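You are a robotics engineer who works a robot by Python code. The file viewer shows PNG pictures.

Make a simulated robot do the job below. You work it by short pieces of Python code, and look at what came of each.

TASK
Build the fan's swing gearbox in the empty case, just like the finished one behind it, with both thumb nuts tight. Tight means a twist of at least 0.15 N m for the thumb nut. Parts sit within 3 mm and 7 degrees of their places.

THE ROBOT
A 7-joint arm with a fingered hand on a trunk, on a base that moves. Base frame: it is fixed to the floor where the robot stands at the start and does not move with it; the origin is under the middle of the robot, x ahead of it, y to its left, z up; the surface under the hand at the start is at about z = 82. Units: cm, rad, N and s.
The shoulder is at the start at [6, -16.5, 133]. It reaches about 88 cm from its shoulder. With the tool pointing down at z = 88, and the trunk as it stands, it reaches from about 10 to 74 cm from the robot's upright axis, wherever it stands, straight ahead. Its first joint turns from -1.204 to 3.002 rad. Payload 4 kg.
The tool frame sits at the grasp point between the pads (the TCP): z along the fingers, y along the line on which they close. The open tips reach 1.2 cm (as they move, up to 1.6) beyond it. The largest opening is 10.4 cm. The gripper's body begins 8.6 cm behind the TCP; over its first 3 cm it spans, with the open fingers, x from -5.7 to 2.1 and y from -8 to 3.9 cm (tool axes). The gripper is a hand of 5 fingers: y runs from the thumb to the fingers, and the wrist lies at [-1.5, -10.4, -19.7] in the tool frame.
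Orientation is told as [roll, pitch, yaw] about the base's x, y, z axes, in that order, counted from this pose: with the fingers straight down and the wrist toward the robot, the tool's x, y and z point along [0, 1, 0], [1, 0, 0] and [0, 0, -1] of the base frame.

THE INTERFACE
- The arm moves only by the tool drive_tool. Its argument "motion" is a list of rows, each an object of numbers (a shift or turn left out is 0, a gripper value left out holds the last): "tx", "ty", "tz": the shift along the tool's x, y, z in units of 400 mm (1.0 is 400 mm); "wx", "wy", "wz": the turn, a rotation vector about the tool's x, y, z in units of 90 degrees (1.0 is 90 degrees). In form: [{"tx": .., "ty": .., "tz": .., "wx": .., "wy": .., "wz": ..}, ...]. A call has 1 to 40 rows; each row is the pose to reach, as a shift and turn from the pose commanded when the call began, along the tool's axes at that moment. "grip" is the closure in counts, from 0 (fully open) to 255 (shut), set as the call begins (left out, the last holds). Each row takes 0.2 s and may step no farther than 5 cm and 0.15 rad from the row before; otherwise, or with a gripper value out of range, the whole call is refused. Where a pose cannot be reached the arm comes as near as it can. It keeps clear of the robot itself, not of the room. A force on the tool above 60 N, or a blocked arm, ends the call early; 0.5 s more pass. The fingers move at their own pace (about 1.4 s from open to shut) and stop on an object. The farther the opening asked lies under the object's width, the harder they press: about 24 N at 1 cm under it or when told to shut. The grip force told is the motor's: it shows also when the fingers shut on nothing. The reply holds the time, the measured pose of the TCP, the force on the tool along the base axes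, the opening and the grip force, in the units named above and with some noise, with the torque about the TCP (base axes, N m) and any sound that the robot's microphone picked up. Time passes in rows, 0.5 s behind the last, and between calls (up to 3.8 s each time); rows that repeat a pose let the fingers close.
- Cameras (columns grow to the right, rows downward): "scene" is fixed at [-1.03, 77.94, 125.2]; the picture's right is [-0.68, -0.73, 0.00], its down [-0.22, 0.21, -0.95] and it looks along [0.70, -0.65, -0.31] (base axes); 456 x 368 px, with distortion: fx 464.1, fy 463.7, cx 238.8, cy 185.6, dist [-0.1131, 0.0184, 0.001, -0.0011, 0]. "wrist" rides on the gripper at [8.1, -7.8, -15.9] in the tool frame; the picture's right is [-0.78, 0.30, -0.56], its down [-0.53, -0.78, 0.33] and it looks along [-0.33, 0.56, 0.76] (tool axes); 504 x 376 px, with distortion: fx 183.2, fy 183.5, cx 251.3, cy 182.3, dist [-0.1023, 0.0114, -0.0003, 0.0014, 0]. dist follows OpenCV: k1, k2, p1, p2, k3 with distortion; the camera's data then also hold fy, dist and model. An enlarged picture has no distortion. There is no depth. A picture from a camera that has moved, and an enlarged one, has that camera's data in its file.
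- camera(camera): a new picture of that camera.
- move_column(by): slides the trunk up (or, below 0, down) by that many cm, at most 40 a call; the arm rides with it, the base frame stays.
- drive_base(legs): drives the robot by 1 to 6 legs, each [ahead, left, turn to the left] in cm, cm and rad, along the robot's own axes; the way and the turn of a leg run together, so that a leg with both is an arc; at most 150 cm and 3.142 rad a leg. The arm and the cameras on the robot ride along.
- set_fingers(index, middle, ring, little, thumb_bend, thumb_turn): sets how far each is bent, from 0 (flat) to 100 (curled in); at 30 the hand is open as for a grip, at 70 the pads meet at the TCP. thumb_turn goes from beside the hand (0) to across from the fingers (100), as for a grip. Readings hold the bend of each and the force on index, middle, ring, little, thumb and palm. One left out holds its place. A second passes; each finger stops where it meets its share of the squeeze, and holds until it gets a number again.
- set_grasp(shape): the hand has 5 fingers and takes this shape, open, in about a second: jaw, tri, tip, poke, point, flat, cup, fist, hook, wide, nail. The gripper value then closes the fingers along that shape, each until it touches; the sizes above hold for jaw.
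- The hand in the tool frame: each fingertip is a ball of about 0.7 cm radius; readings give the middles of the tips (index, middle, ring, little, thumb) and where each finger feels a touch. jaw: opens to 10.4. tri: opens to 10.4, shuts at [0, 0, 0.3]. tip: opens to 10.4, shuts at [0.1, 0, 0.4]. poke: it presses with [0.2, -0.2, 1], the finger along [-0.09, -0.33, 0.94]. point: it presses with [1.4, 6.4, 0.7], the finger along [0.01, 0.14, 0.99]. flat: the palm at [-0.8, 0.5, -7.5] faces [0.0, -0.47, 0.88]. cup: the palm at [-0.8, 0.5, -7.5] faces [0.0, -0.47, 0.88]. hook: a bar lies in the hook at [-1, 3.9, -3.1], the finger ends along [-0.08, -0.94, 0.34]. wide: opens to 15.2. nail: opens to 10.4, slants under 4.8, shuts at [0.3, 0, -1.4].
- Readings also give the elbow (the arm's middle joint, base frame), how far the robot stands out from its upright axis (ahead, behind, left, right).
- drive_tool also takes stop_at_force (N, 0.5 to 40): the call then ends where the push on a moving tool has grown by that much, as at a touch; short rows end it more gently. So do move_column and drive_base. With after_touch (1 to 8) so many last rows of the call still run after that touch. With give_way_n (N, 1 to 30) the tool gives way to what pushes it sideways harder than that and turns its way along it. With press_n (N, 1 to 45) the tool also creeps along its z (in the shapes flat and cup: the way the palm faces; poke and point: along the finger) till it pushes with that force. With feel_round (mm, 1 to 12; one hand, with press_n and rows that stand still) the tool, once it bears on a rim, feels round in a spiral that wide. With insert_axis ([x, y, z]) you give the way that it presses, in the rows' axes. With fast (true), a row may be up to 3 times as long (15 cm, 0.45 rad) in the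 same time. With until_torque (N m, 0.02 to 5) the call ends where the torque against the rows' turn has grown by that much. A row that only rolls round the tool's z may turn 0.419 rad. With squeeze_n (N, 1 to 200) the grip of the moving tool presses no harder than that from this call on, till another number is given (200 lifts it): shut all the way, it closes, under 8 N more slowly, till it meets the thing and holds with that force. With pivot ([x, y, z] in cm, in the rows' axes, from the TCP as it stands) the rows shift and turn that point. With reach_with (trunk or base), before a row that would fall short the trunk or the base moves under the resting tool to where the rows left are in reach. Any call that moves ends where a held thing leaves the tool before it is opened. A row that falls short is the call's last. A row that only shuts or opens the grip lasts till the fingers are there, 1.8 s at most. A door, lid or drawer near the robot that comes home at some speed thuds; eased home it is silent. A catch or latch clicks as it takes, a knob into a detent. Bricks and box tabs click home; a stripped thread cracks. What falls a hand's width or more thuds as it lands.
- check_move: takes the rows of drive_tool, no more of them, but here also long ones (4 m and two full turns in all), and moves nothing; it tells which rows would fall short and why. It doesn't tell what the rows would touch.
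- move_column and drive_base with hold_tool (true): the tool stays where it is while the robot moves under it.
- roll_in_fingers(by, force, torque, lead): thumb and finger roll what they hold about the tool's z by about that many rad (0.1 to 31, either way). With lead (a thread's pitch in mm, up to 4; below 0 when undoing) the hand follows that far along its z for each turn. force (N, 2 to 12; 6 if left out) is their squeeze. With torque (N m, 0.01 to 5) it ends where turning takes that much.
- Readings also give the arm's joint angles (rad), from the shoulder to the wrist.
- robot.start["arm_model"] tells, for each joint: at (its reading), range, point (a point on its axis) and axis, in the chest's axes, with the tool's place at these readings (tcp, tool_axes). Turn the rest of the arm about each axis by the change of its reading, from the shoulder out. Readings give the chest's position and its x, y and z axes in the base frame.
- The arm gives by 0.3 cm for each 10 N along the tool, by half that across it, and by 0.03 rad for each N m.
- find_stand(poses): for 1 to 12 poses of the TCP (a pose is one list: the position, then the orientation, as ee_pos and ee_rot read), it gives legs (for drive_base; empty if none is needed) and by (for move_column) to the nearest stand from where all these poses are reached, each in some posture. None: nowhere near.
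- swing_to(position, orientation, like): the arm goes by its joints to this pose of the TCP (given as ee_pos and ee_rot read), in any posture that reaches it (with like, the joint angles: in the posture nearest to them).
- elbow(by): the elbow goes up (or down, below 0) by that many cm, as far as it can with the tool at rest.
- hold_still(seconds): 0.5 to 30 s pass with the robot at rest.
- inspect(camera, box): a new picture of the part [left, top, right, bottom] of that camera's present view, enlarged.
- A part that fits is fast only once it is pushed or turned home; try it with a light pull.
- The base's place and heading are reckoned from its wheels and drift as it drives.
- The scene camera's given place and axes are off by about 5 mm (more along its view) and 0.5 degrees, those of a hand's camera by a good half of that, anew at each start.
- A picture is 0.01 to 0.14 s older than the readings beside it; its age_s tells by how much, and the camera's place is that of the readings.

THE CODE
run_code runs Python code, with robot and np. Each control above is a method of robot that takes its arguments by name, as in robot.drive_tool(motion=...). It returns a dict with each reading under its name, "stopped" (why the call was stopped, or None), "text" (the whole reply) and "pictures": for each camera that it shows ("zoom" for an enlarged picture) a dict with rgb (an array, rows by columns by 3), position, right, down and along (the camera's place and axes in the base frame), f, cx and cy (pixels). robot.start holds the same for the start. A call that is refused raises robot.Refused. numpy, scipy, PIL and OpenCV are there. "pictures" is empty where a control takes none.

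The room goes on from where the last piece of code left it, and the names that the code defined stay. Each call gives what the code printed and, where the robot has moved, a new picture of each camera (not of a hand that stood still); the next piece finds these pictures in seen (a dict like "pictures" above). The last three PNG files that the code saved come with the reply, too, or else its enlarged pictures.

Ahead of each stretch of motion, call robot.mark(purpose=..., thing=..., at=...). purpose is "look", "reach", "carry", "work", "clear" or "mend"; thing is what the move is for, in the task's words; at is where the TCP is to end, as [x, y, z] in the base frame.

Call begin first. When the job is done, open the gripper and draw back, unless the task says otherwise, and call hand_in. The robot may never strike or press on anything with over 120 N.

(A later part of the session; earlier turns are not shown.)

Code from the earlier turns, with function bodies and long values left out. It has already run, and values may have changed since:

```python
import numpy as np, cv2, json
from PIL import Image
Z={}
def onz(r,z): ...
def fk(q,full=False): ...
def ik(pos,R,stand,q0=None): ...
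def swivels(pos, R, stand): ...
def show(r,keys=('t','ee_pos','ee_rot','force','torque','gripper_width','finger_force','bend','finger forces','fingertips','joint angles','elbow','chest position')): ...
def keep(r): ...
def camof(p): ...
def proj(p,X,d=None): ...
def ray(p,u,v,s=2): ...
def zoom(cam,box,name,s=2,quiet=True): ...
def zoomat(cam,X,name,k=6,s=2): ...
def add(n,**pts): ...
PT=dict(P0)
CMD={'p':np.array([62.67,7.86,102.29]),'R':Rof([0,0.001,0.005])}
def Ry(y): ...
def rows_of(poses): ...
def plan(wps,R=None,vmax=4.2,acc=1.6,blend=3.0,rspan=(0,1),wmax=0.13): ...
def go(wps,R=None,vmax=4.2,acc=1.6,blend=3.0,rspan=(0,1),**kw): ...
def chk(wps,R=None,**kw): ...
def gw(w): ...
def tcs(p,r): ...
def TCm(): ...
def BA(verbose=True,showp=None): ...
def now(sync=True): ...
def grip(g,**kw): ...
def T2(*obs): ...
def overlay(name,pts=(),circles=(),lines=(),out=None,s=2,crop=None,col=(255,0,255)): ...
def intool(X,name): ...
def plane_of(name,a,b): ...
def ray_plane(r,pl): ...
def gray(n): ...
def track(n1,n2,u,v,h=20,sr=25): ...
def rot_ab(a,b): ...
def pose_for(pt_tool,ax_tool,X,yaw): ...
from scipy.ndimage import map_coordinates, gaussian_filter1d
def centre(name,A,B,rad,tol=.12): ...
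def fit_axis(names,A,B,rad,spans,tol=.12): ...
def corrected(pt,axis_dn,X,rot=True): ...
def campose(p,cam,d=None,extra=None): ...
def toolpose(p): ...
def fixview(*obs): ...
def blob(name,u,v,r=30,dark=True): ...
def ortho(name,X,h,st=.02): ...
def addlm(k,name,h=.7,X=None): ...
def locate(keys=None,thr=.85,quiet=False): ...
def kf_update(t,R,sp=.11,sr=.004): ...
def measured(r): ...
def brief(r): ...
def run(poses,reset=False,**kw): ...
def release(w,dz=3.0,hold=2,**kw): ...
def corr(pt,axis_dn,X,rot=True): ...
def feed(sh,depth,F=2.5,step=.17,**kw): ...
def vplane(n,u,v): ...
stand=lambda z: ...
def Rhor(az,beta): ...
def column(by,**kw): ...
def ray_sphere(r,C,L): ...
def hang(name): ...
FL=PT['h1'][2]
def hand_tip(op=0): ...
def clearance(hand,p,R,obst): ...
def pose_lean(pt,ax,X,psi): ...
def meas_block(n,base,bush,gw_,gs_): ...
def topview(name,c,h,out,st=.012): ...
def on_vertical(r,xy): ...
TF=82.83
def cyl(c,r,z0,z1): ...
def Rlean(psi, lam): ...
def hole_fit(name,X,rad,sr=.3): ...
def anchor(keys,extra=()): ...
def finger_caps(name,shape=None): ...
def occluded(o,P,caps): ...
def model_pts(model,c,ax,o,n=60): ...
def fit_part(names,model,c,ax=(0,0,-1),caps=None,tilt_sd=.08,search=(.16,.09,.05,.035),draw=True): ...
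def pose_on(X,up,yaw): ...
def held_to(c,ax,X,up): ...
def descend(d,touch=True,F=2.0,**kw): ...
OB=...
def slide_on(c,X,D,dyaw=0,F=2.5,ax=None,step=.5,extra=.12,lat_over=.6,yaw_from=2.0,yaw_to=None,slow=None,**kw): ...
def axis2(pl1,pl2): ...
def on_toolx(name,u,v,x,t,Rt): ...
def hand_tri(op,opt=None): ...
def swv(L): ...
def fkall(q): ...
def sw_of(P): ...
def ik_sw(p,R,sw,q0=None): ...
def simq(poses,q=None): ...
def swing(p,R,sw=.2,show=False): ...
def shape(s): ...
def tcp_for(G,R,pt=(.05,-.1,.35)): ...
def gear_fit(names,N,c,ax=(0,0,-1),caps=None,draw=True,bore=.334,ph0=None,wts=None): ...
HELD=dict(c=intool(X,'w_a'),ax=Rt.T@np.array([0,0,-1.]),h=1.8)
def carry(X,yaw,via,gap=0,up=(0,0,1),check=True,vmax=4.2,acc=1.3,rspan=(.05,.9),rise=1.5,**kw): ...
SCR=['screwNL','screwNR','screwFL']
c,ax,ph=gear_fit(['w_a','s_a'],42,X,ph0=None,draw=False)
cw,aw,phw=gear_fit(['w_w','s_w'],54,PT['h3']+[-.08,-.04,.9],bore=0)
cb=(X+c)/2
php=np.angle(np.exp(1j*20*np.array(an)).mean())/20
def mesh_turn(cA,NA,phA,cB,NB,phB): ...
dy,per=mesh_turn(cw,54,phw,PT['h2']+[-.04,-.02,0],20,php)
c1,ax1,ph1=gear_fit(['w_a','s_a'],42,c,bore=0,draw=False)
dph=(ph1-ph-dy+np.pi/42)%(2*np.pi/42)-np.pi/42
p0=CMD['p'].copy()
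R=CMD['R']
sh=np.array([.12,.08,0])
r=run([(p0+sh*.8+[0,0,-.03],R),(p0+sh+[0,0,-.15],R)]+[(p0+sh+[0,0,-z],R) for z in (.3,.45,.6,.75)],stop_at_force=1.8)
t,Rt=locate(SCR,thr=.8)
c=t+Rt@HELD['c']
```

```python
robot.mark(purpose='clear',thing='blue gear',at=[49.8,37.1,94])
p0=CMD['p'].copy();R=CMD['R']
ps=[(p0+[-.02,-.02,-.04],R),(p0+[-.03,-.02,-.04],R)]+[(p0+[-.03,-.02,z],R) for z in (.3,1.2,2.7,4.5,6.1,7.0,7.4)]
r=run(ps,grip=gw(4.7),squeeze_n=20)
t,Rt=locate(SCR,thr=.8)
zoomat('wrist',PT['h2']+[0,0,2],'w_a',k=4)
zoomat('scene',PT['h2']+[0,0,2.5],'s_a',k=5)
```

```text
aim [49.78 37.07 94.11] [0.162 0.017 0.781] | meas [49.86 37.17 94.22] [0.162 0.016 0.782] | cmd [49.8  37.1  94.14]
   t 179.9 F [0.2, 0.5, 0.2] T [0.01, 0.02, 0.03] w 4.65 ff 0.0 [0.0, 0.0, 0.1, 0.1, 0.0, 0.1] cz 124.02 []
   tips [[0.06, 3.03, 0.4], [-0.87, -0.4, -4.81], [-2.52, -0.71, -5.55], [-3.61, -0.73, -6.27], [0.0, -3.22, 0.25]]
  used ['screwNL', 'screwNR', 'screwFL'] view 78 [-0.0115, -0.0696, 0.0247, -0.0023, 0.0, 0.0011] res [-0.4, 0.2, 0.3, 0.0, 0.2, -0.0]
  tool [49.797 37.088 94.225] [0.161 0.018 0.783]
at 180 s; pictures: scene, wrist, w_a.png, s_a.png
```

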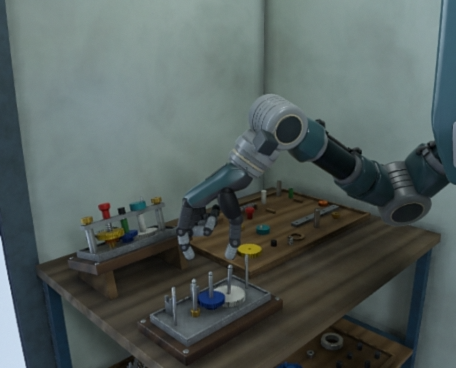

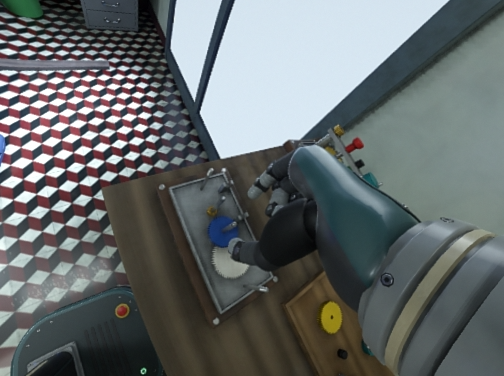

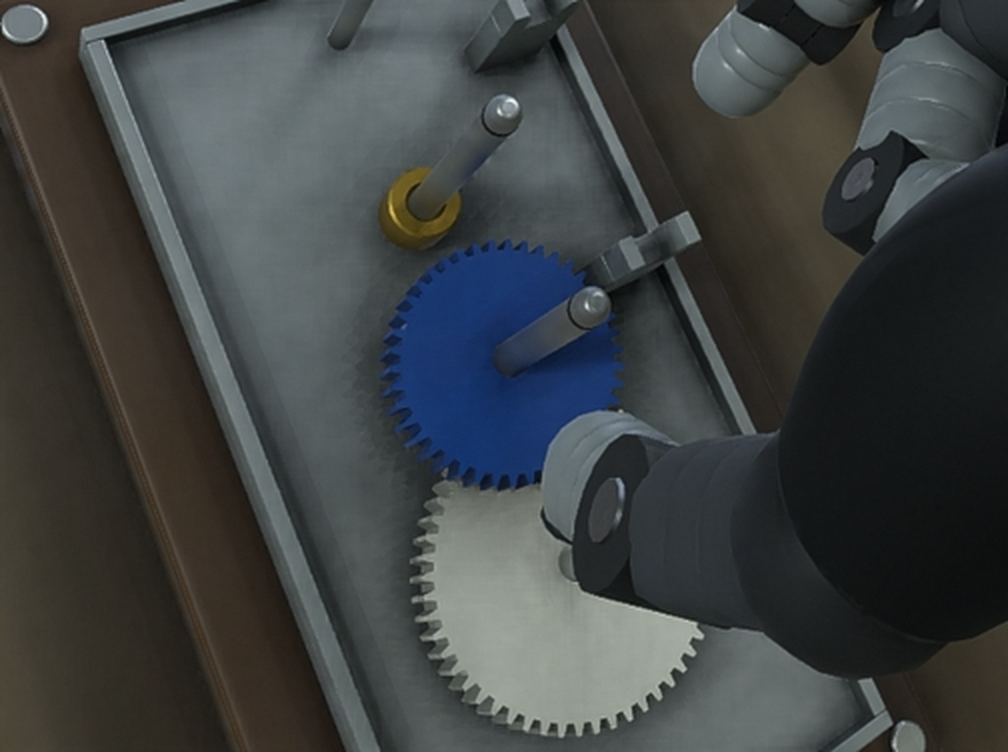

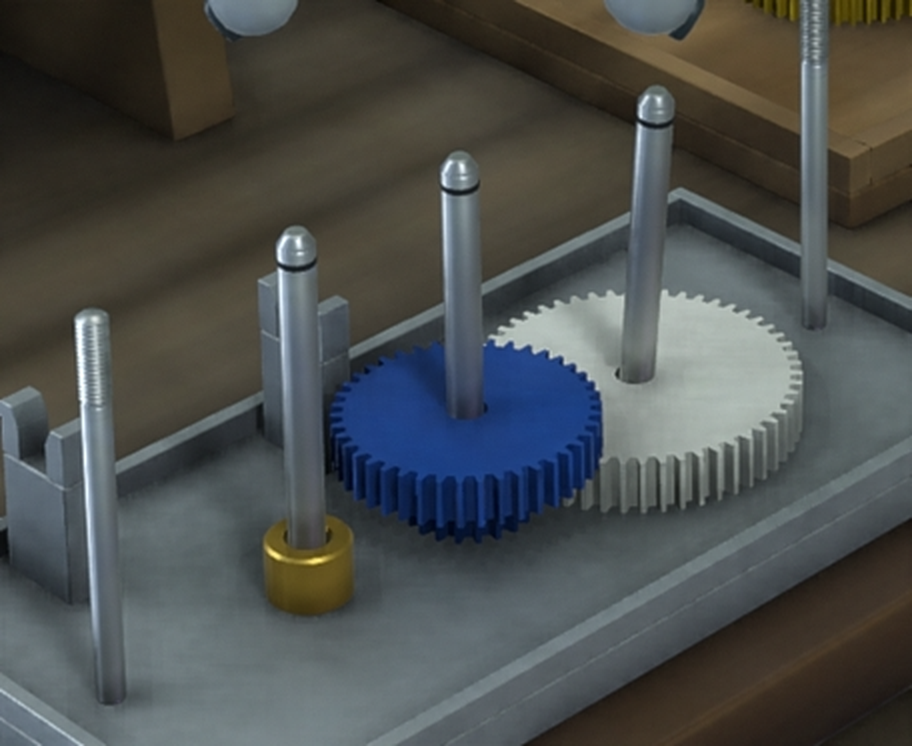

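```python
cbl,abl,phb=gear_fit(['w_a','s_a'],42,PT['h2']+[-.02,0,1.8],bore=0,draw=True);print(cbl-PT['h2'])
print('h2 top',T2(('w_a',594,302),('s_a',460,156))[0]-PT['h2'],'h1 top',T2(('w_a',506,108),('s_a',295,231))[0]-PT['h1'])
OB['blue']=(PT['h2'],2.2,FL+1.8)
for yaw in np.arange(-.3,1.7,.15):
    out=[]
    for l in (-.16,-.25):
        R=Rlean(yaw,l);p=tcp_for(PT['h1']+[0,0,1.0+.7],R);out.append([clearance(hand_tip(op),p,R,OB) for op in (.8,1.3)])
    print(round(yaw,2),swivels(p+[0,0,7],R,stand(124)),out)
```

```text
gear [49.615 37.03  86.401] axis [ 0.01  -0.019 -1.   ] tilt 1.2 phase 0.0124 score [np.float64(0.36), 0, np.float64(0.45), 0]
[ 0.    -0.047  1.817]
h2 top [-0.074  0.009  6.363] h1 top [-0.055  0.042  6.344]
-0.3 (np.float64(44.7), [1.75, 1.88, 1.9]) [[(-0.9, 'ring', 'h2'), (-0.9, 'ring', 'h2')], [(-0.53, 'ring', 'h2'), (-0.53, 'ring', 'h2')]]
-0.15 (np.float64(43.5), [1.69, 1.8, 1.81]) [[(-0.97, 'ring', 'h2'), (-0.97, 'ring', 'h2')], [(-0.64, 'ring', 'h2'), (-0.64, 'ring', 'h2')]]
0.0 (np.float64(42.6), [1.63, 1.72, 1.71]) [[(-0.95, 'ring', 'h2'), (-0.95, 'ring', 'h2')], [(-0.67, 'ring', 'h2'), (-0.67, 'ring', 'h2')]]
0.15 (np.float64(42.0), [1.58, 1.64, 1.61]) [[(-0.68, 'ring', 'h2'), (-0.68, 'ring', 'h2')], [(-0.48, 'ring', 'h2'), (-0.48, 'ring', 'h2')]]
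0.3 (np.float64(41.8), [1.55, 1.57, 1.52]) [[(-0.23, 'ring', 'h2'), (-0.23, 'ring', 'h2')], [(-0.11, 'ring', 'h2'), (-0.11, 'ring', 'h2')]]
0.45 (np.float64(41.8), [1.53, 1.51, 1.43]) [[(0.08, 'thumb', 'blue'), (0.2, 'thumb', 'blue')], [(0.06, 'thumb', 'blue'), (0.18, 'thumb', 'blue')]]
0.6 (np.float64(42.2), [1.52, 1.47, 1.35]) [[(-0.18, 'thumb', 'blue'), (-0.13, 'thumb', 'blue')], [(-0.2, 'thumb', 'blue'), (-0.15, 'thumb', 'blue')]]
0.75 (np.float64(43.0), [1.53, 1.44, 1.29]) [[(-0.43, 'thumb', 'blue'), (-0.45, 'thumb', 'blue')], [(-0.45, 'thumb', 'blue'), (-0.47, 'thumb', 'blue')]]
0.9 (np.float64(44.0), [1.55, 1.43, 1.25]) [[(-0.65, 'thumb', 'blue'), (-0.77, 'thumb', 'blue')], [(-0.65, 'thumb', 'blue'), (-0.77, 'thumb', 'blue')]]
1.05 (np.float64(45.2), [1.58, 1.43, 1.23]) [[(-0.77, 'thumb', 'blue'), (-0.77, 'thumb', 'blue')], [(-0.77, 'thumb', 'blue'), (-0.77, 'thumb', 'blue')]]
1.2 (np.float64(46.7), [1.62, 1.45, 1.23]) [[(-0.77, 'thumb', 'blue'), (-0.77, 'thumb', 'blue')], [(-1.08, 'thumb', 'h2'), (-0.89, 'thumb', 'h2')]]
1.35 (np.float64(48.3), [1.67, 1.48, 1.25]) [[(-1.08, 'thumb', 'h2'), (-1.07, 'thumb', 'h2')], [(-0.99, 'thumb', 'h2'), (-1.18, 'thumb', 'h2')]]
1.5 (np.float64(50.0), [1.72, 1.53, 1.29]) [[(-0.86, 'thumb', 'h2'), (-0.98, 'thumb', 'h2')], [(-0.77, 'thumb', 'blue'), (-0.77, 'thumb', 'blue')]]
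1.65 (np.float64(51.8), [1.77, 1.58, 1.35]) [[(-0.77, 'thumb', 'blue'), (-0.77, 'thumb', 'blue')], [(-0.77, 'thumb', 'blue'), (-0.77, 'thumb', 'blue')]]
at 180 s; pictures: w_a.png, s_a.png
```

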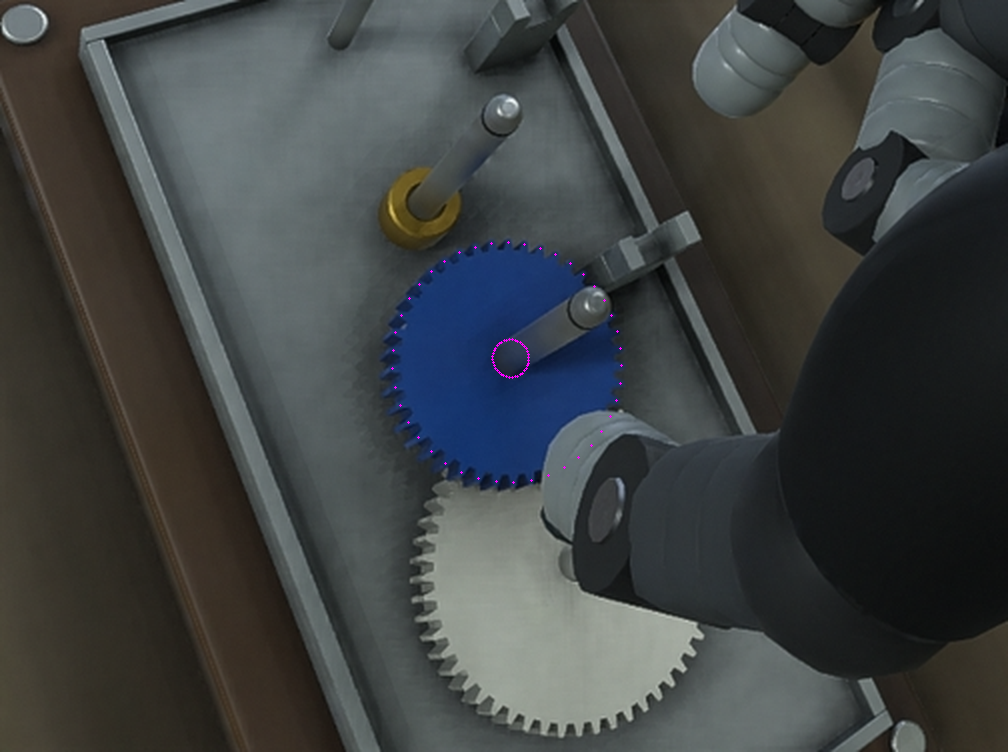

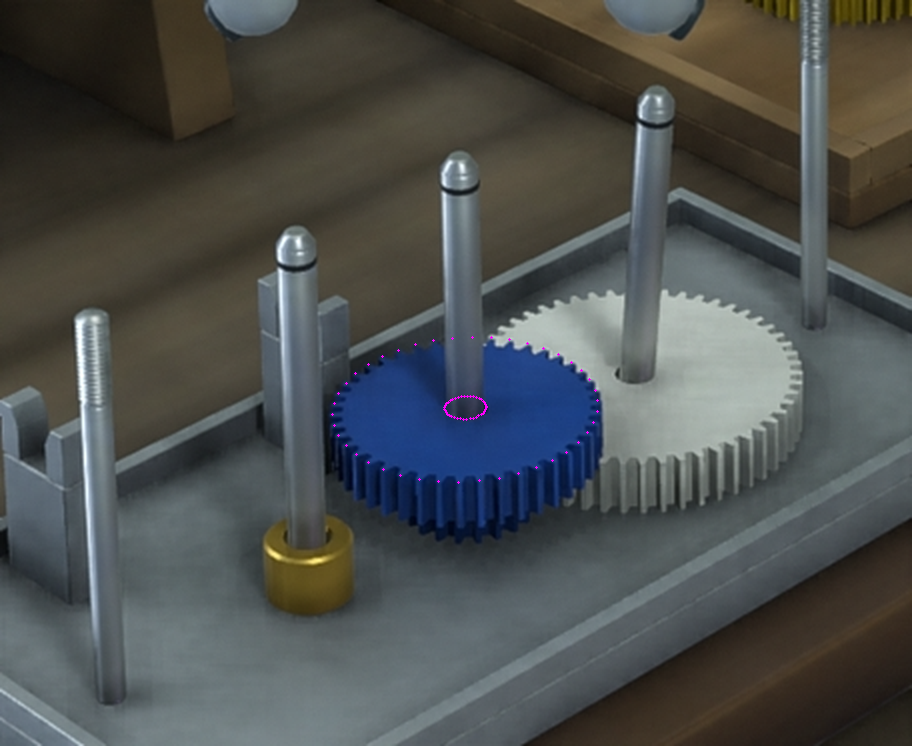

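```python
RO=Rlean(-.95,-.07);pO=np.array([69.3,-14.3,88.8])
print(swivels(pO,RO,stand(124)),swivels(np.array([70,-18.25,84]),RO,stand(124)))
swing(pO,RO,.1,show=True)
print(ik_sw(pO,RO,.1),ik_sw(np.array([70,-18.25,84]),RO,.1))
```

```text
(np.float64(47.0), [1.52, 1.6, 1.59]) (np.float64(50.1), [1.35, 1.41, 1.41])
   [49.7 37.3 94.2] [0.16 0.02 0.78] [38.8 -0.2 97.8] [ 45.7  26.8 113.6]
   [55.9 34.  95.2] [ 0.17 -0.02  0.57] [38.1 -0.7 97.2] [ 49.3  24.1 114.1]
   [61.4 29.4 95.6] [ 0.18 -0.04  0.35] [37.5 -1.3 96.7] [ 52.6  20.8 114.3]
   [66.1 23.6 95.5] [ 0.19 -0.05  0.13] [36.7 -2.  96.2] [ 55.4  17.  114.1]
   [69.6 16.8 94.9] [ 0.19 -0.05 -0.09] [35.9 -2.6 95.7] [ 57.8  12.6 113.5]
   [71.7  9.3 93.9] [ 0.18 -0.04 -0.3 ] [35.1 -3.3 95.2] [ 59.6   7.9 112.6]
   [72.4  1.5 92.4] [ 0.15 -0.02 -0.52] [34.2 -4.  94.8] [ 60.8   3.  111.4]
   [71.6 -6.5 90.7] [ 0.12 -0.01 -0.74] [33.3 -4.7 94.3] [ 61.2  -2.2 110. ]
   [ 69.3 -14.3  88.8] [ 0.07  0.   -0.95] [32.3 -5.4 93.9] [ 60.9  -7.5 108.4]
(array([ 0.408,  0.137,  0.079,  1.683, -0.335, -1.607,  0.778]), np.float64(4.192007663205681e-12)) (array([ 0.383,  0.162,  0.153,  1.543, -0.304, -1.431,  0.763]), np.float64(6.975978885557781e-14))
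at 180 s; pictures: none, as the robot has not moved
```

```python
robot.mark(purpose='reach',thing='orange pinion',at=[70,-18.25,84])
r=swing(pO,RO,.1)
t,Rt=anchor(['b1','b2','b4','b5','orange','sh3b','yellow'])
zoom('wrist',[0,0,504,376],'w_full')
zoomat('wrist',PT['orange'],'w_a',k=3)
zoomat('scene',[85,-22,88],'s_a',k=2.5)
```

```text
swing meas [ 69.25 -14.34  88.76] [ 0.07   0.    -0.953] elbow [31.81, -7.93, 94.11] None
   t 182.3 F [0.2, -0.2, -0.1] T [-0.01, -0.03, -0.03] w 4.65 ff 0.1 [0.0, 0.0, 0.1, 0.0, 0.0, 0.0] cz 124.06 []
   tips [[0.06, 3.03, 0.4], [-0.87, -0.4, -4.81], [-2.52, -0.71, -5.55], [-3.61, -0.73, -6.27], [0.0, -3.22, 0.25]]
   b1 [-0.08  0.13] 0.287 0.59 0.003 True
   b2 [-0.09  0.12] 0.356 0.59 0.004 True
   b4 [ 0.24 -0.25] 0.349 0.24 0.045 False
   b5 [-0.08  0.13] 0.282 0.52 0.004 True
   orange [-0.08  0.12] 0.333 0.55 0.004 True
view 79 [0.0556, -0.0872, -0.0256, -0.0017, -0.0011, 0.0004] res [0.3, 0.4, -0.3, -0.9, 0.4, -0.1, -0.3, 0.4]
  tool [ 69.346 -14.377  88.72 ] [ 0.07  -0.002 -0.952] cmd [ 69.3 -14.3  88.8]
at 182 s; pictures: scene, wrist, w_full.png, w_a.png, s_a.png
```

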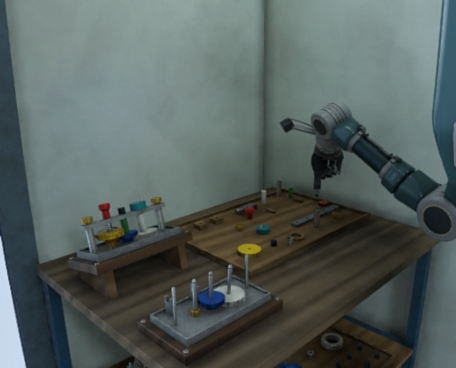

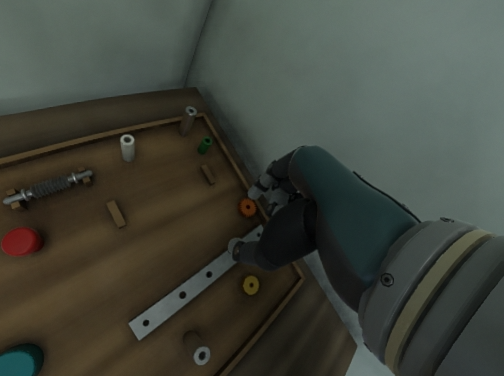

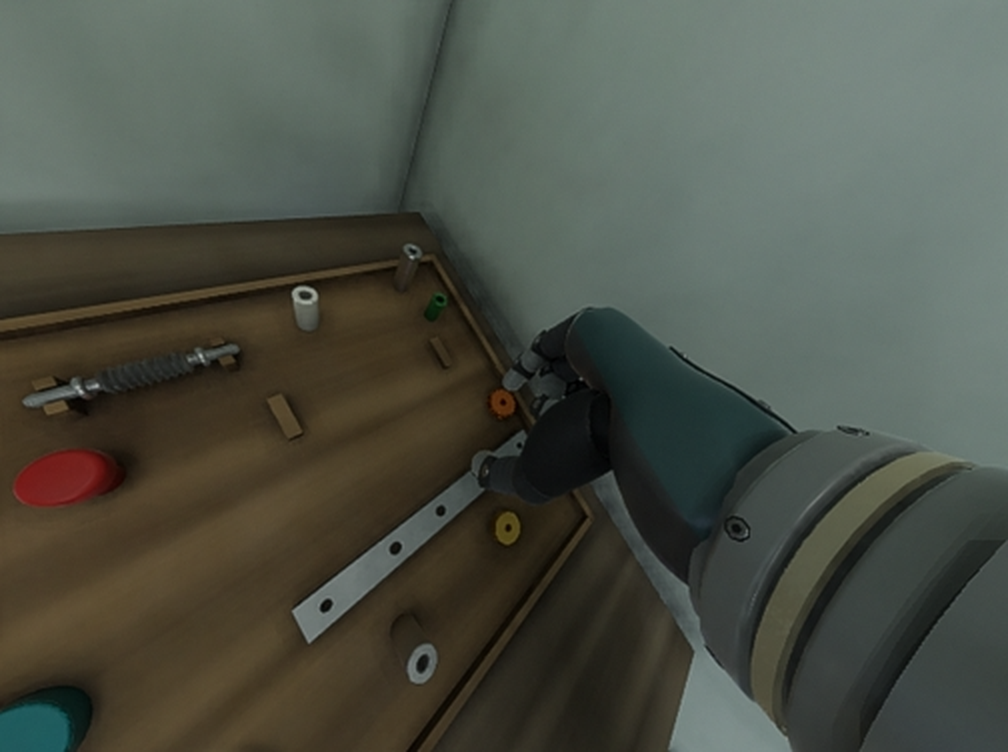

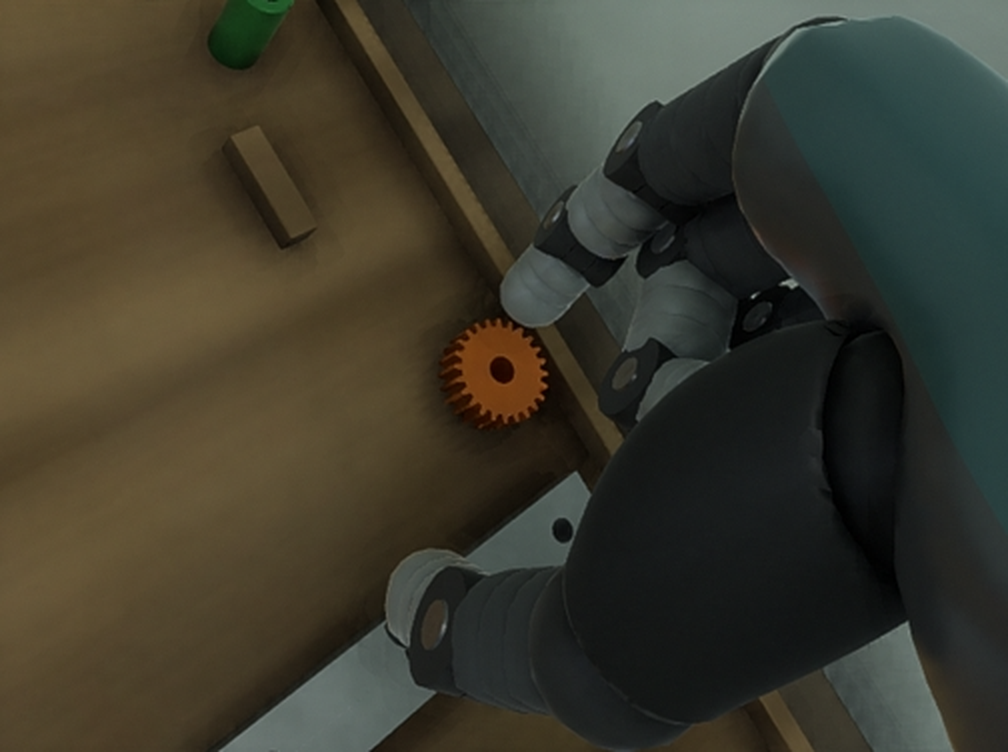

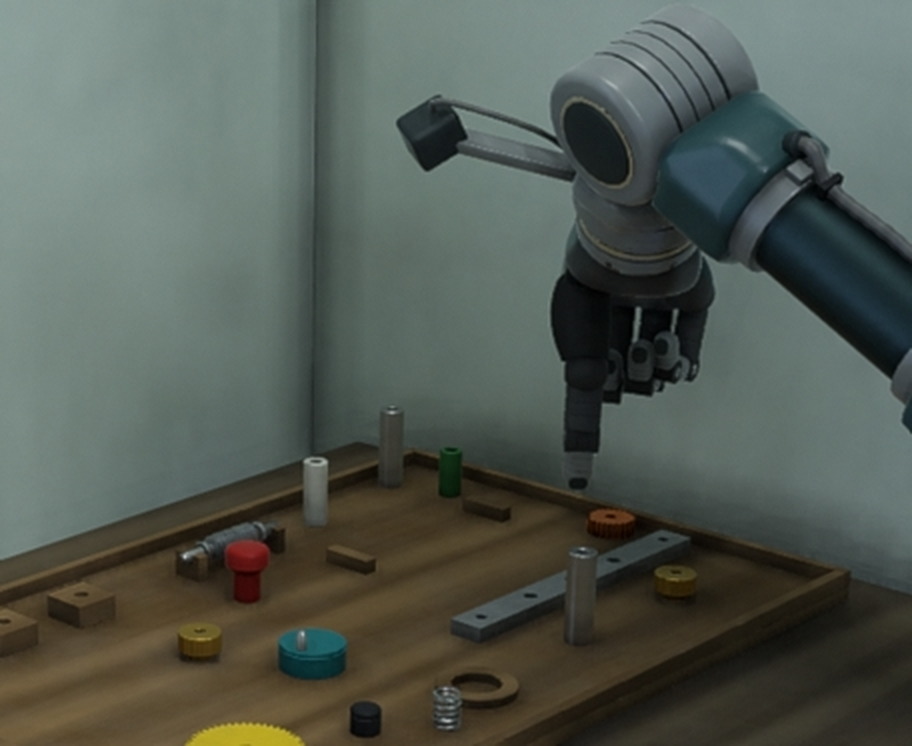

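```python
d,at=axis2(plane_of('w_full',(399,210),(451,5)),plane_of('s_a',(313,440),(317,20)));print(d,at(85),at(100))
print('table FR',T2(('w_full',420,212),('s_a',359,442)))
print('table NR',onz(ray(Z['w_full'],693,651),82.3),'edge',onz(ray(Z['w_full'],592,485),82.3),onz(ray(Z['w_a'],404,0),82.3))
print('rim inner top',onz(ray(Z['w_a'],332,0),83.68),onz(ray(Z['w_a'],608,455),83.68),'floor',onz(ray(Z['w_a'],585,458),TF))
print('bridge corner',onz(ray(Z['w_a'],577,471),83.65))
zoomat('wrist',PT['orange'],'w_b',k=6,s=0);zoomat('scene',PT['orange'],'s_b',k=6,s=0)
co,_,pho=gear_fit(['w_b','s_b'],24,PT['orange'],draw=False)
zoom('scene',[340,200,456,368],'s_r')
```

```text
[ 0.019 -0.015  1.   ] [ 97.556 -23.27   85.   ] [ 97.837 -23.488 100.   ]
table FR (array([ 92.619, -22.324,  81.83 ]), array([0.018, 0.018]))
table NR [ 40.406 -24.262  82.3  ] edge [ 58.394 -23.705  82.3  ] [ 80.435 -22.488  82.3  ]
rim inner top [ 80.316 -19.317  83.68 ] [ 66.946 -19.798  83.68 ] floor [ 67.08  -19.752  82.83 ]
bridge corner [ 67.063 -18.78   83.65 ]
  gear [ 70.046 -18.266  83.731] axis [-0.002  0.011 -1.   ] tilt 0.6 phase 0.2609 score [np.float64(0.67), np.float32(0.25), np.float64(0.46), np.float32(0.2)]
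at 182 s; pictures: s_r.png
```

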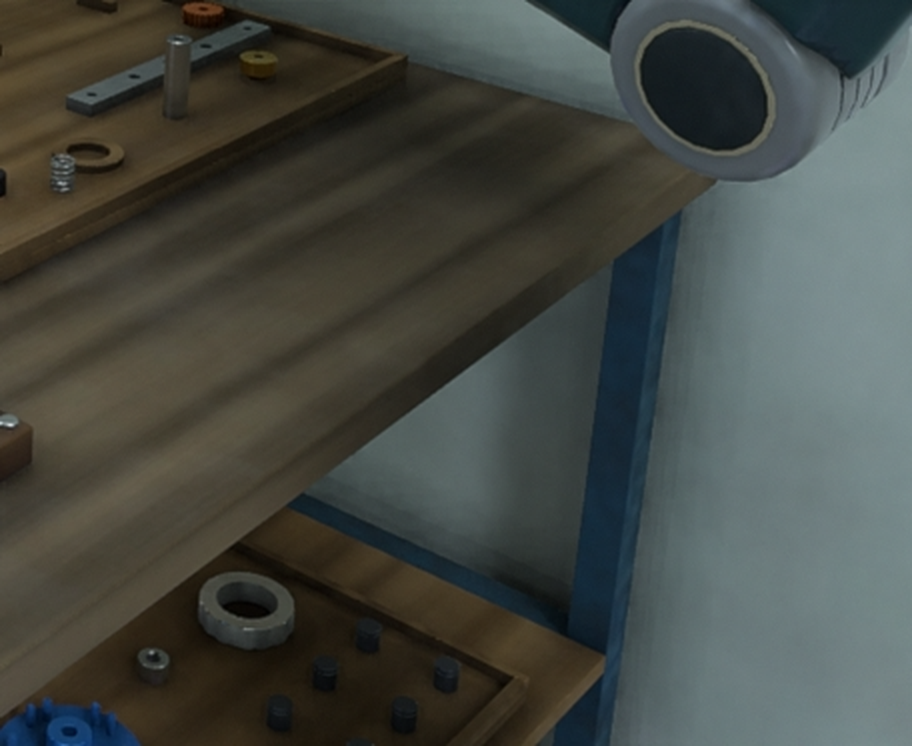

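```python
PT['orange']=np.array([70.045,-18.26,83.76])
zoom('wrist',[200,0,504,227],'w_wall',s=0);zoom('scene',[262,10,446,158],'s_wall',s=0)
xs=np.arange(66,95,.15);zs=np.arange(84,125,.15);XX,ZZ=np.meshgrid(xs,zs)
def wall_img(n,y0,sl):
    P=np.c_[XX.ravel(),(y0+sl*(XX-97.6)).ravel(),ZZ.ravel()];p=Z[n];q=proj(p,P)-.5;o,R=campose(p,p['cam'])
    ok=(q[:,0]>3)&(q[:,1]>3)&(q[:,0]<p['rgb'].shape[1]-4)&(q[:,1]<p['rgb'].shape[0]-4)&((P-o)@R[:,2]>0)
    return np.log(map_coordinates(gray(n),[q[:,1],q[:,0]],order=1,mode='nearest').reshape(XX.shape)+1),ok.reshape(XX.shape)
ims=[]
for n in ('w_wall','s_wall'):
    a,ok=wall_img(n,-23.3,.04);h=cv2.GaussianBlur(a,(0,0),3)-cv2.GaussianBlur(a,(0,0),18);ims.append(np.clip(128+h*3000,0,255)*ok)
Image.fromarray(np.hstack(ims)[::-1].astype(np.uint8)).resize((194*2*2,274*2)).save('wall.png')
for u,v in [(714,292),(712,270),(708,320),(701,365)]:
    print([ (Rt.T@(ray_plane(ray(Z['s_a'],u,v),(t+Rt[:,1]*y,Rt[:,1]))-t)).round(1) for y in (-2,2)])
```

```text
[array([-5.6, -2. , -9.5]), array([-5.7,  2. , -8.5])]
[array([ -5.3,  -2. , -10.6]), array([-5.5,  2. , -9.6])]
[array([-5.5, -2. , -8. ]), array([-5.6,  2. , -7. ])]
[array([-5.5, -2. , -5.7]), array([-5.6,  2. , -4.6])]
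at 182 s; pictures: wall.png
```

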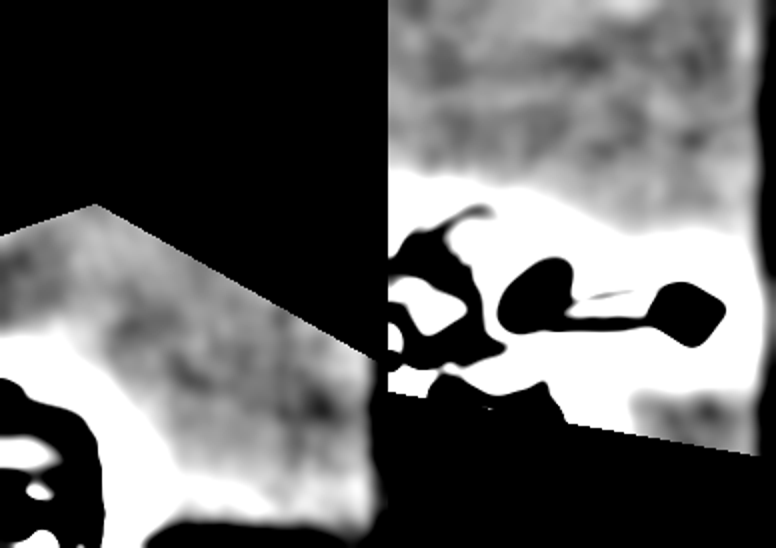

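```python
RO=Rlean(-.15,.08);G=np.r_[PT['orange'][:2],TF+.80];pg=tcp_for(G,RO,(.1,-.22,.35));off=t-CMD['p'];print(pg,off)
ps=plan([pg+[0,.9,3.2],pg+[0,0,2.3],pg+[0,0,1.5]],RO,vmax=1.0,acc=.5,blend=[1.5,.6],rspan=(0,.65))
qs=simq(ps[::2]+ps[-1:]);print([fkall(q)[0][[3,5]].round(1).tolist() for q in qs[-1:]],len(ps))
robot.mark(purpose='reach',thing='orange pinion',at=pg.tolist())
r=run(ps,grip=gw(2.8),stop_at_force=3)
print(r['elbow'])
t,Rt=anchor(['b1','b2','b4','b5','sh3b','orange'])
zoomat('wrist',PT['orange'],'w_a',k=4)
zoomat('scene',PT['orange']+[0,0,3],'s_a',k=5)
print('gear in tool',Rt.T@(G+[0,0,1.5]-t))
```

```text
[ 70.252 -18.364  83.987] [ 0.046 -0.077 -0.08 ]
[[[29.1, -16.5, 96.3], [59.9, -16.7, 105.3]]] 12
aim [ 70.25 -18.36  85.49] [-0.08  0.   -0.15] | meas [ 70.2  -18.41  85.65] [-0.076  0.004 -0.152] | cmd [ 70.23 -18.38  85.54]
   t 186.0 F [0.3, -0.1, -0.4] T [-0.01, -0.01, 0.02] w 2.74 ff 0.1 [0.0, 0.1, 0.1, 0.0, 0.1, 0.0] cz 124.01 []
   tips [[0.0, 2.12, 0.35], [-0.91, -0.44, -4.71], [-2.53, -0.65, -5.48], [-3.61, -0.73, -6.27], [-0.01, -2.16, 0.23]]
[29.12, -16.35, 96.32]
   b1 [-0.25  0.02] 0.288 0.58 0.003 True
   b2 [-0.26  0.02] 0.357 0.59 0.004 True
   b4 [-0.26  0.02] 0.357 0.59 0.004 True
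   b5 [-0.26  0.02] 0.286 0.57 0.004 True
   orange [-0.25  0.03] 0.334 0.55 0.004 True
view 80 [0.1954, -0.0302, -0.004, 0.0004, -0.0036, 0.0002] res [-0.5, 0.8, 0.6, -1.1, 0.2, -0.6, -0.4, -0.1, 0.1, 0.8]
  tool [ 70.38  -18.406  85.617] [-0.075  0.    -0.151] cmd [ 70.23  -18.376  85.541]
gear in tool [ 0.13  -0.353  0.479]
at 186 s; pictures: scene, wrist, w_a.png, s_a.png
```

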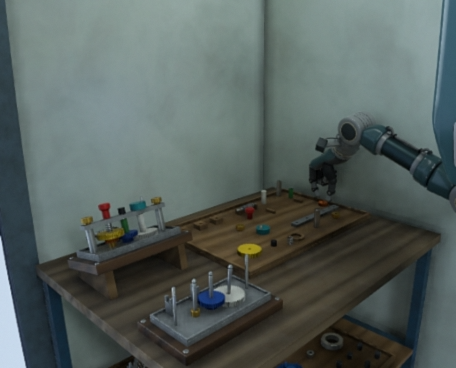

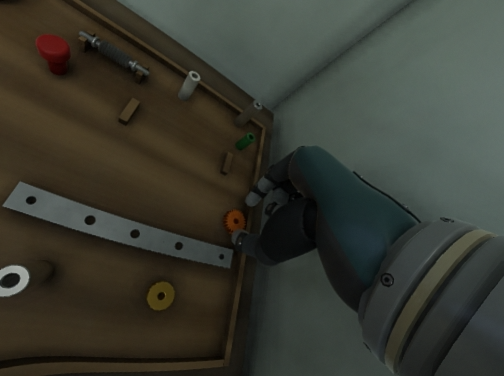

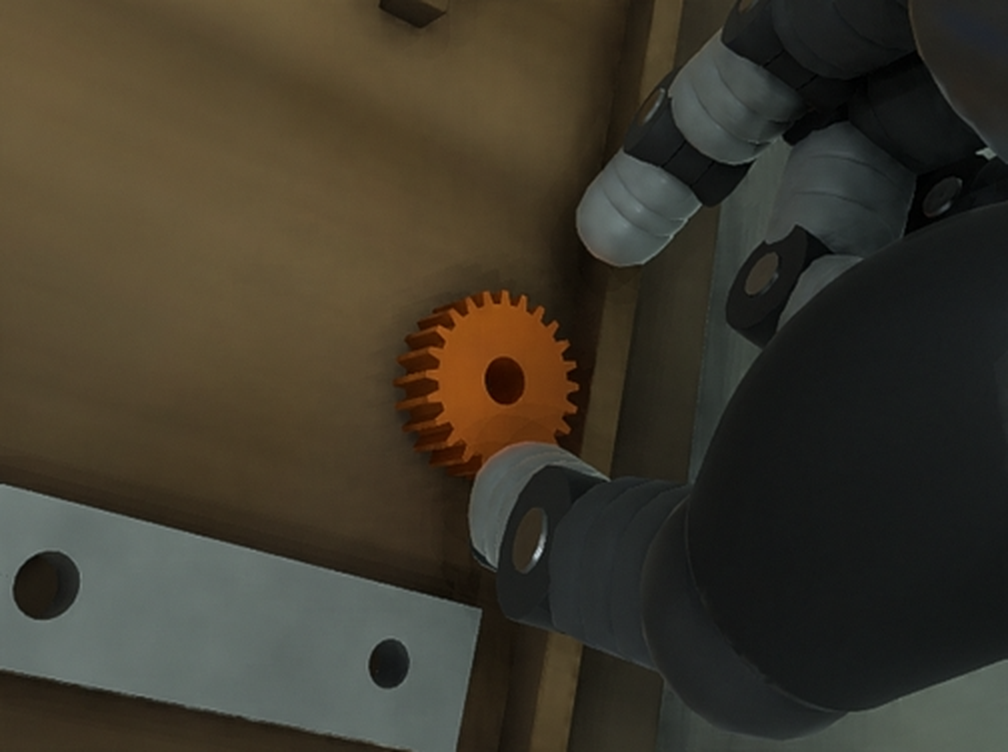

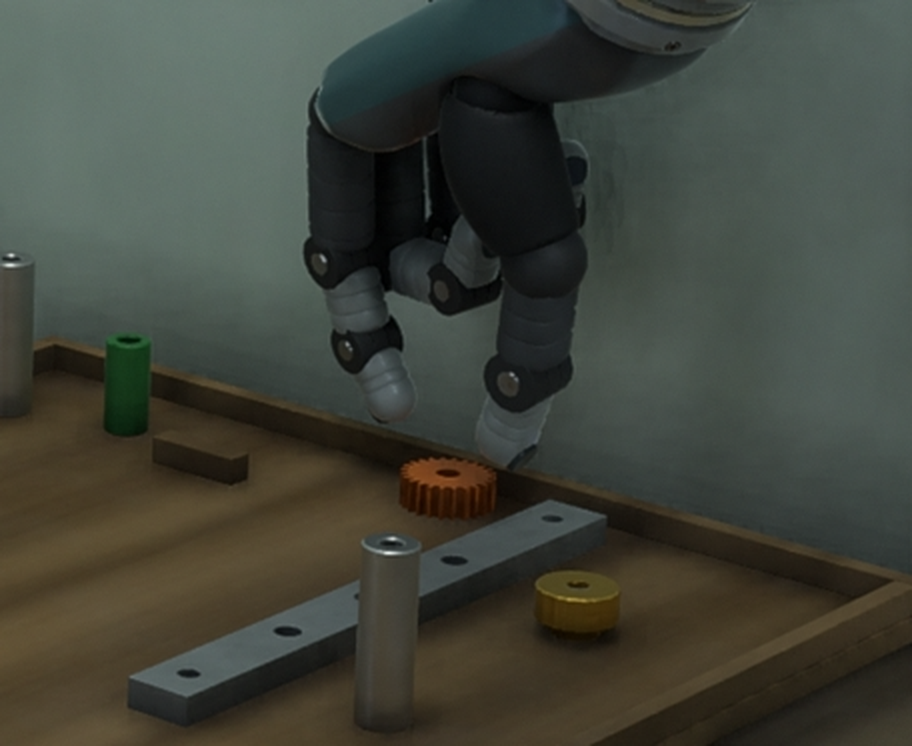

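```python
d=np.array([70.21,-18.35,83.96])-t
r=descend(d,touch=False,F=1.8);print(r['stopped'])
t,Rt=anchor(['b1','b2','b4','b5','sh3b'])
zoomat('wrist',PT['orange'],'w_a',k=5)
zoomat('scene',PT['orange']+[0,0,.5],'s_a',k=8)
print('gear in tool',Rt.T@(PT['orange']-t))
```

```text
aim [ 70.06 -18.32  83.88] [-0.079  0.002 -0.151] | meas [ 70.02 -18.29  84.08] [-0.076  0.003 -0.151] | cmd [ 70.06 -18.32  84.08]
   t 187.8 F [0.7, 0.4, -0.2] T [0.01, -0.01, 0.02] w 2.78 ff 0.1 [0.6, 0.0, 0.0, 0.0, 0.0, 0.1] cz 124.01 ['touch: [[0.34, 2.29, 1.12], -, -, -, -]', "stopped in row 5: the force on the tool changed by as much as was asked; the commanded pose now lies on the row's line, as far along as the tool got"]
   tips [[0.0, 2.12, 0.35], [-0.91, -0.44, -4.71], [-2.53, -0.65, -5.48], [-3.61, -0.73, -6.27], [-0.01, -2.16, 0.23]]
stopped in row 5: the force on the tool changed by as much as was asked; the commanded pose now lies on the row's line, as far along as the tool got
   b1 [-0.21  0.04] 0.288 0.58 0.004 True
   b2 [-0.23  0.03] 0.358 0.58 0.003 True
   b4 [-0.23  0.02] 0.357 0.58 0.003 True
   b5 [-0.23  0.  ] 0.287 0.55 0.004 True
view 81 [0.1799, -0.0328, -0.0372, 0.0003, -0.003, 0.0008] res [-0.3, 0.8, 0.6, -1.1, 0.1, -0.2, -0.4, 0.3]
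  tool [ 70.179 -18.316  84.119] [-0.076 -0.001 -0.151] cmd [ 70.06  -18.321  84.076]
gear in tool [ 0.062 -0.142  0.355]
at 188 s; pictures: scene, wrist, w_a.png, s_a.png
```

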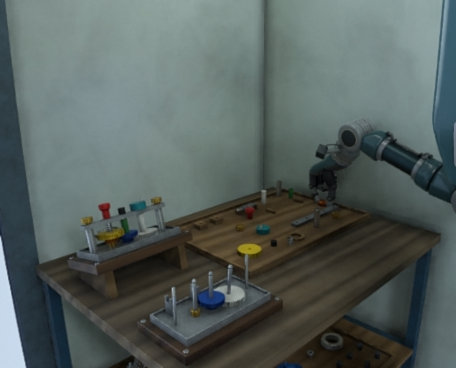

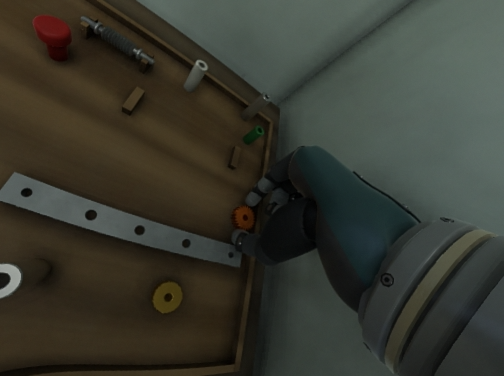

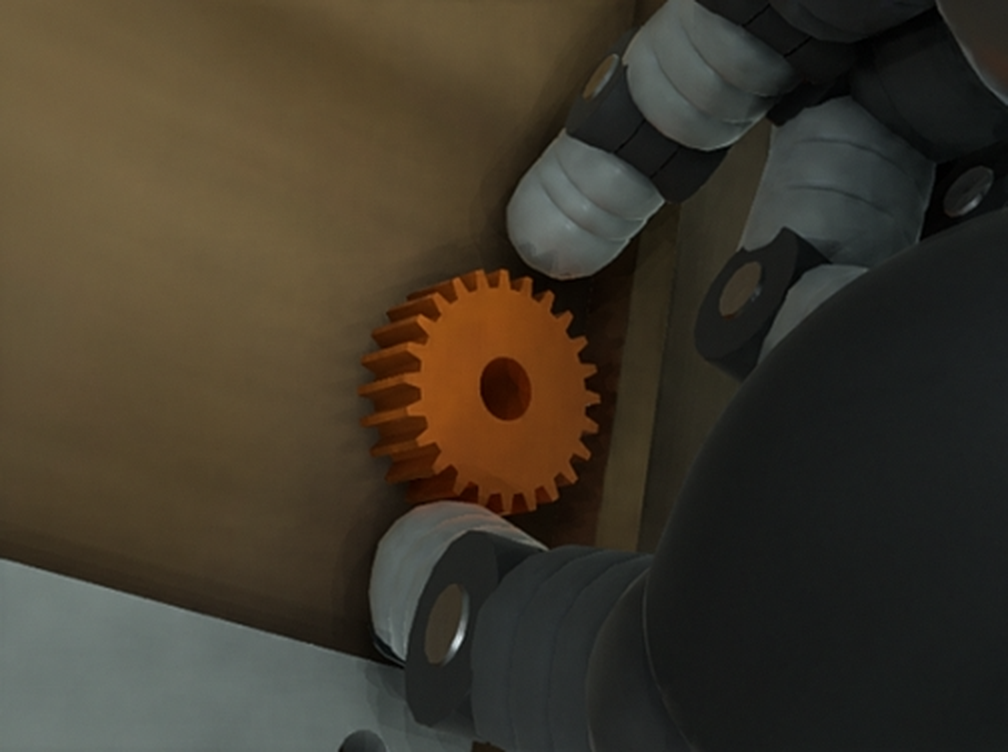

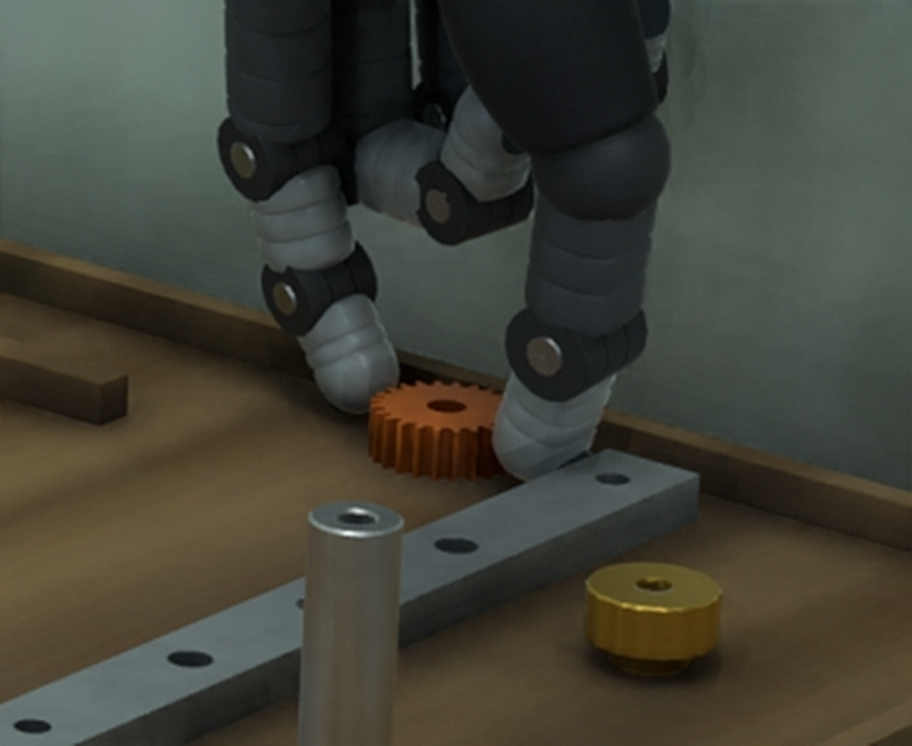

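```python
r=grip(255,squeeze_n=5)
if min(r['finger forces'][0],r['finger forces'][4])>2.5:
    robot.mark(purpose='carry',thing='orange pinion',at=[49.6,40.4,92.8])
    p0=CMD['p'].copy();R=CMD['R']
    r=run([(p0+[0,y,z],R) for y,z in ((0.02,.2),(.08,.7),(.3,1.5),(.9,2.5),(1.6,3.3),(2.0,3.7))])
t,Rt=anchor(['b1','b2','b4','b5','sh3b'])
c=t+Rt@[.06,-.15,0.3]
zoomat('wrist',c,'w_a',k=6)
zoomat('scene',c,'s_a',k=8)
```

```text
aim [ 70.06 -18.32  84.08] [-0.079  0.002 -0.151] | meas [ 70.02 -18.31  84.09] [-0.076  0.003 -0.152] | cmd [ 70.06 -18.32  84.08]
   t 188.9 F [0.5, 0.0, 0.4] T [0.0, 0.02, 0.0] w 1.74 ff 5.2 [5.2, 0.0, 0.0, 0.0, 4.9, 0.0] cz 124.01 ['mean force: [0.24, 0.18, 0.9]', 'touch: [[0.0, 1.17, 0.52], -, -, -, [-0.02, -1.09, 0.41]]']
   tips [[-0.05, 1.61, 0.38], [-0.98, -0.41, -4.99], [-2.47, -0.66, -5.77], [-3.55, -0.75, -6.49], [-0.04, -1.62, 0.39]]
aim [ 70.06 -16.32  87.78] [-0.079  0.002 -0.151] | meas [ 70.02 -16.33  87.78] [-0.077  0.002 -0.152] | cmd [ 70.05 -16.32  87.78]
   t 190.5 F [-0.6, -0.5, -0.1] T [-0.01, -0.02, -0.01] w 1.74 ff 5.2 [4.9, 0.0, 0.1, 0.1, 4.7, 0.1] cz 124.01 ['touch: [[0.01, 1.07, 0.41], -, -, -, [0.08, -1.05, 0.38]]']
   tips [[-0.05, 1.61, 0.38], [-0.75, -0.19, -5.73], [-2.49, -0.54, -6.33], [-3.75, -0.6, -6.95], [-0.04, -1.62, 0.39]]
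   b1 [-0.08 -0.05] 0.289 0.59 0.004 True
   b2 [-0.1  -0.08] 0.359 0.61 0.004 True
   b4 [-0.1  -0.12] 0.358 0.58 0.004 True
   b5 [-0.09 -0.16] 0.287 0.57 0.003 True
view 83 [0.0768, 0.0356, -0.113, 0.0019, -0.0014, 0.0007] res [0.1, 1.1, 0.0, -1.3, 0.5, -0.1, -0.9, 0.2]
  tool [ 70.145 -16.271  87.792] [-0.076  0.002 -0.151] cmd [ 70.048 -16.323  87.779]
at 190 s; pictures: scene, wrist, w_a.png, s_a.png
```

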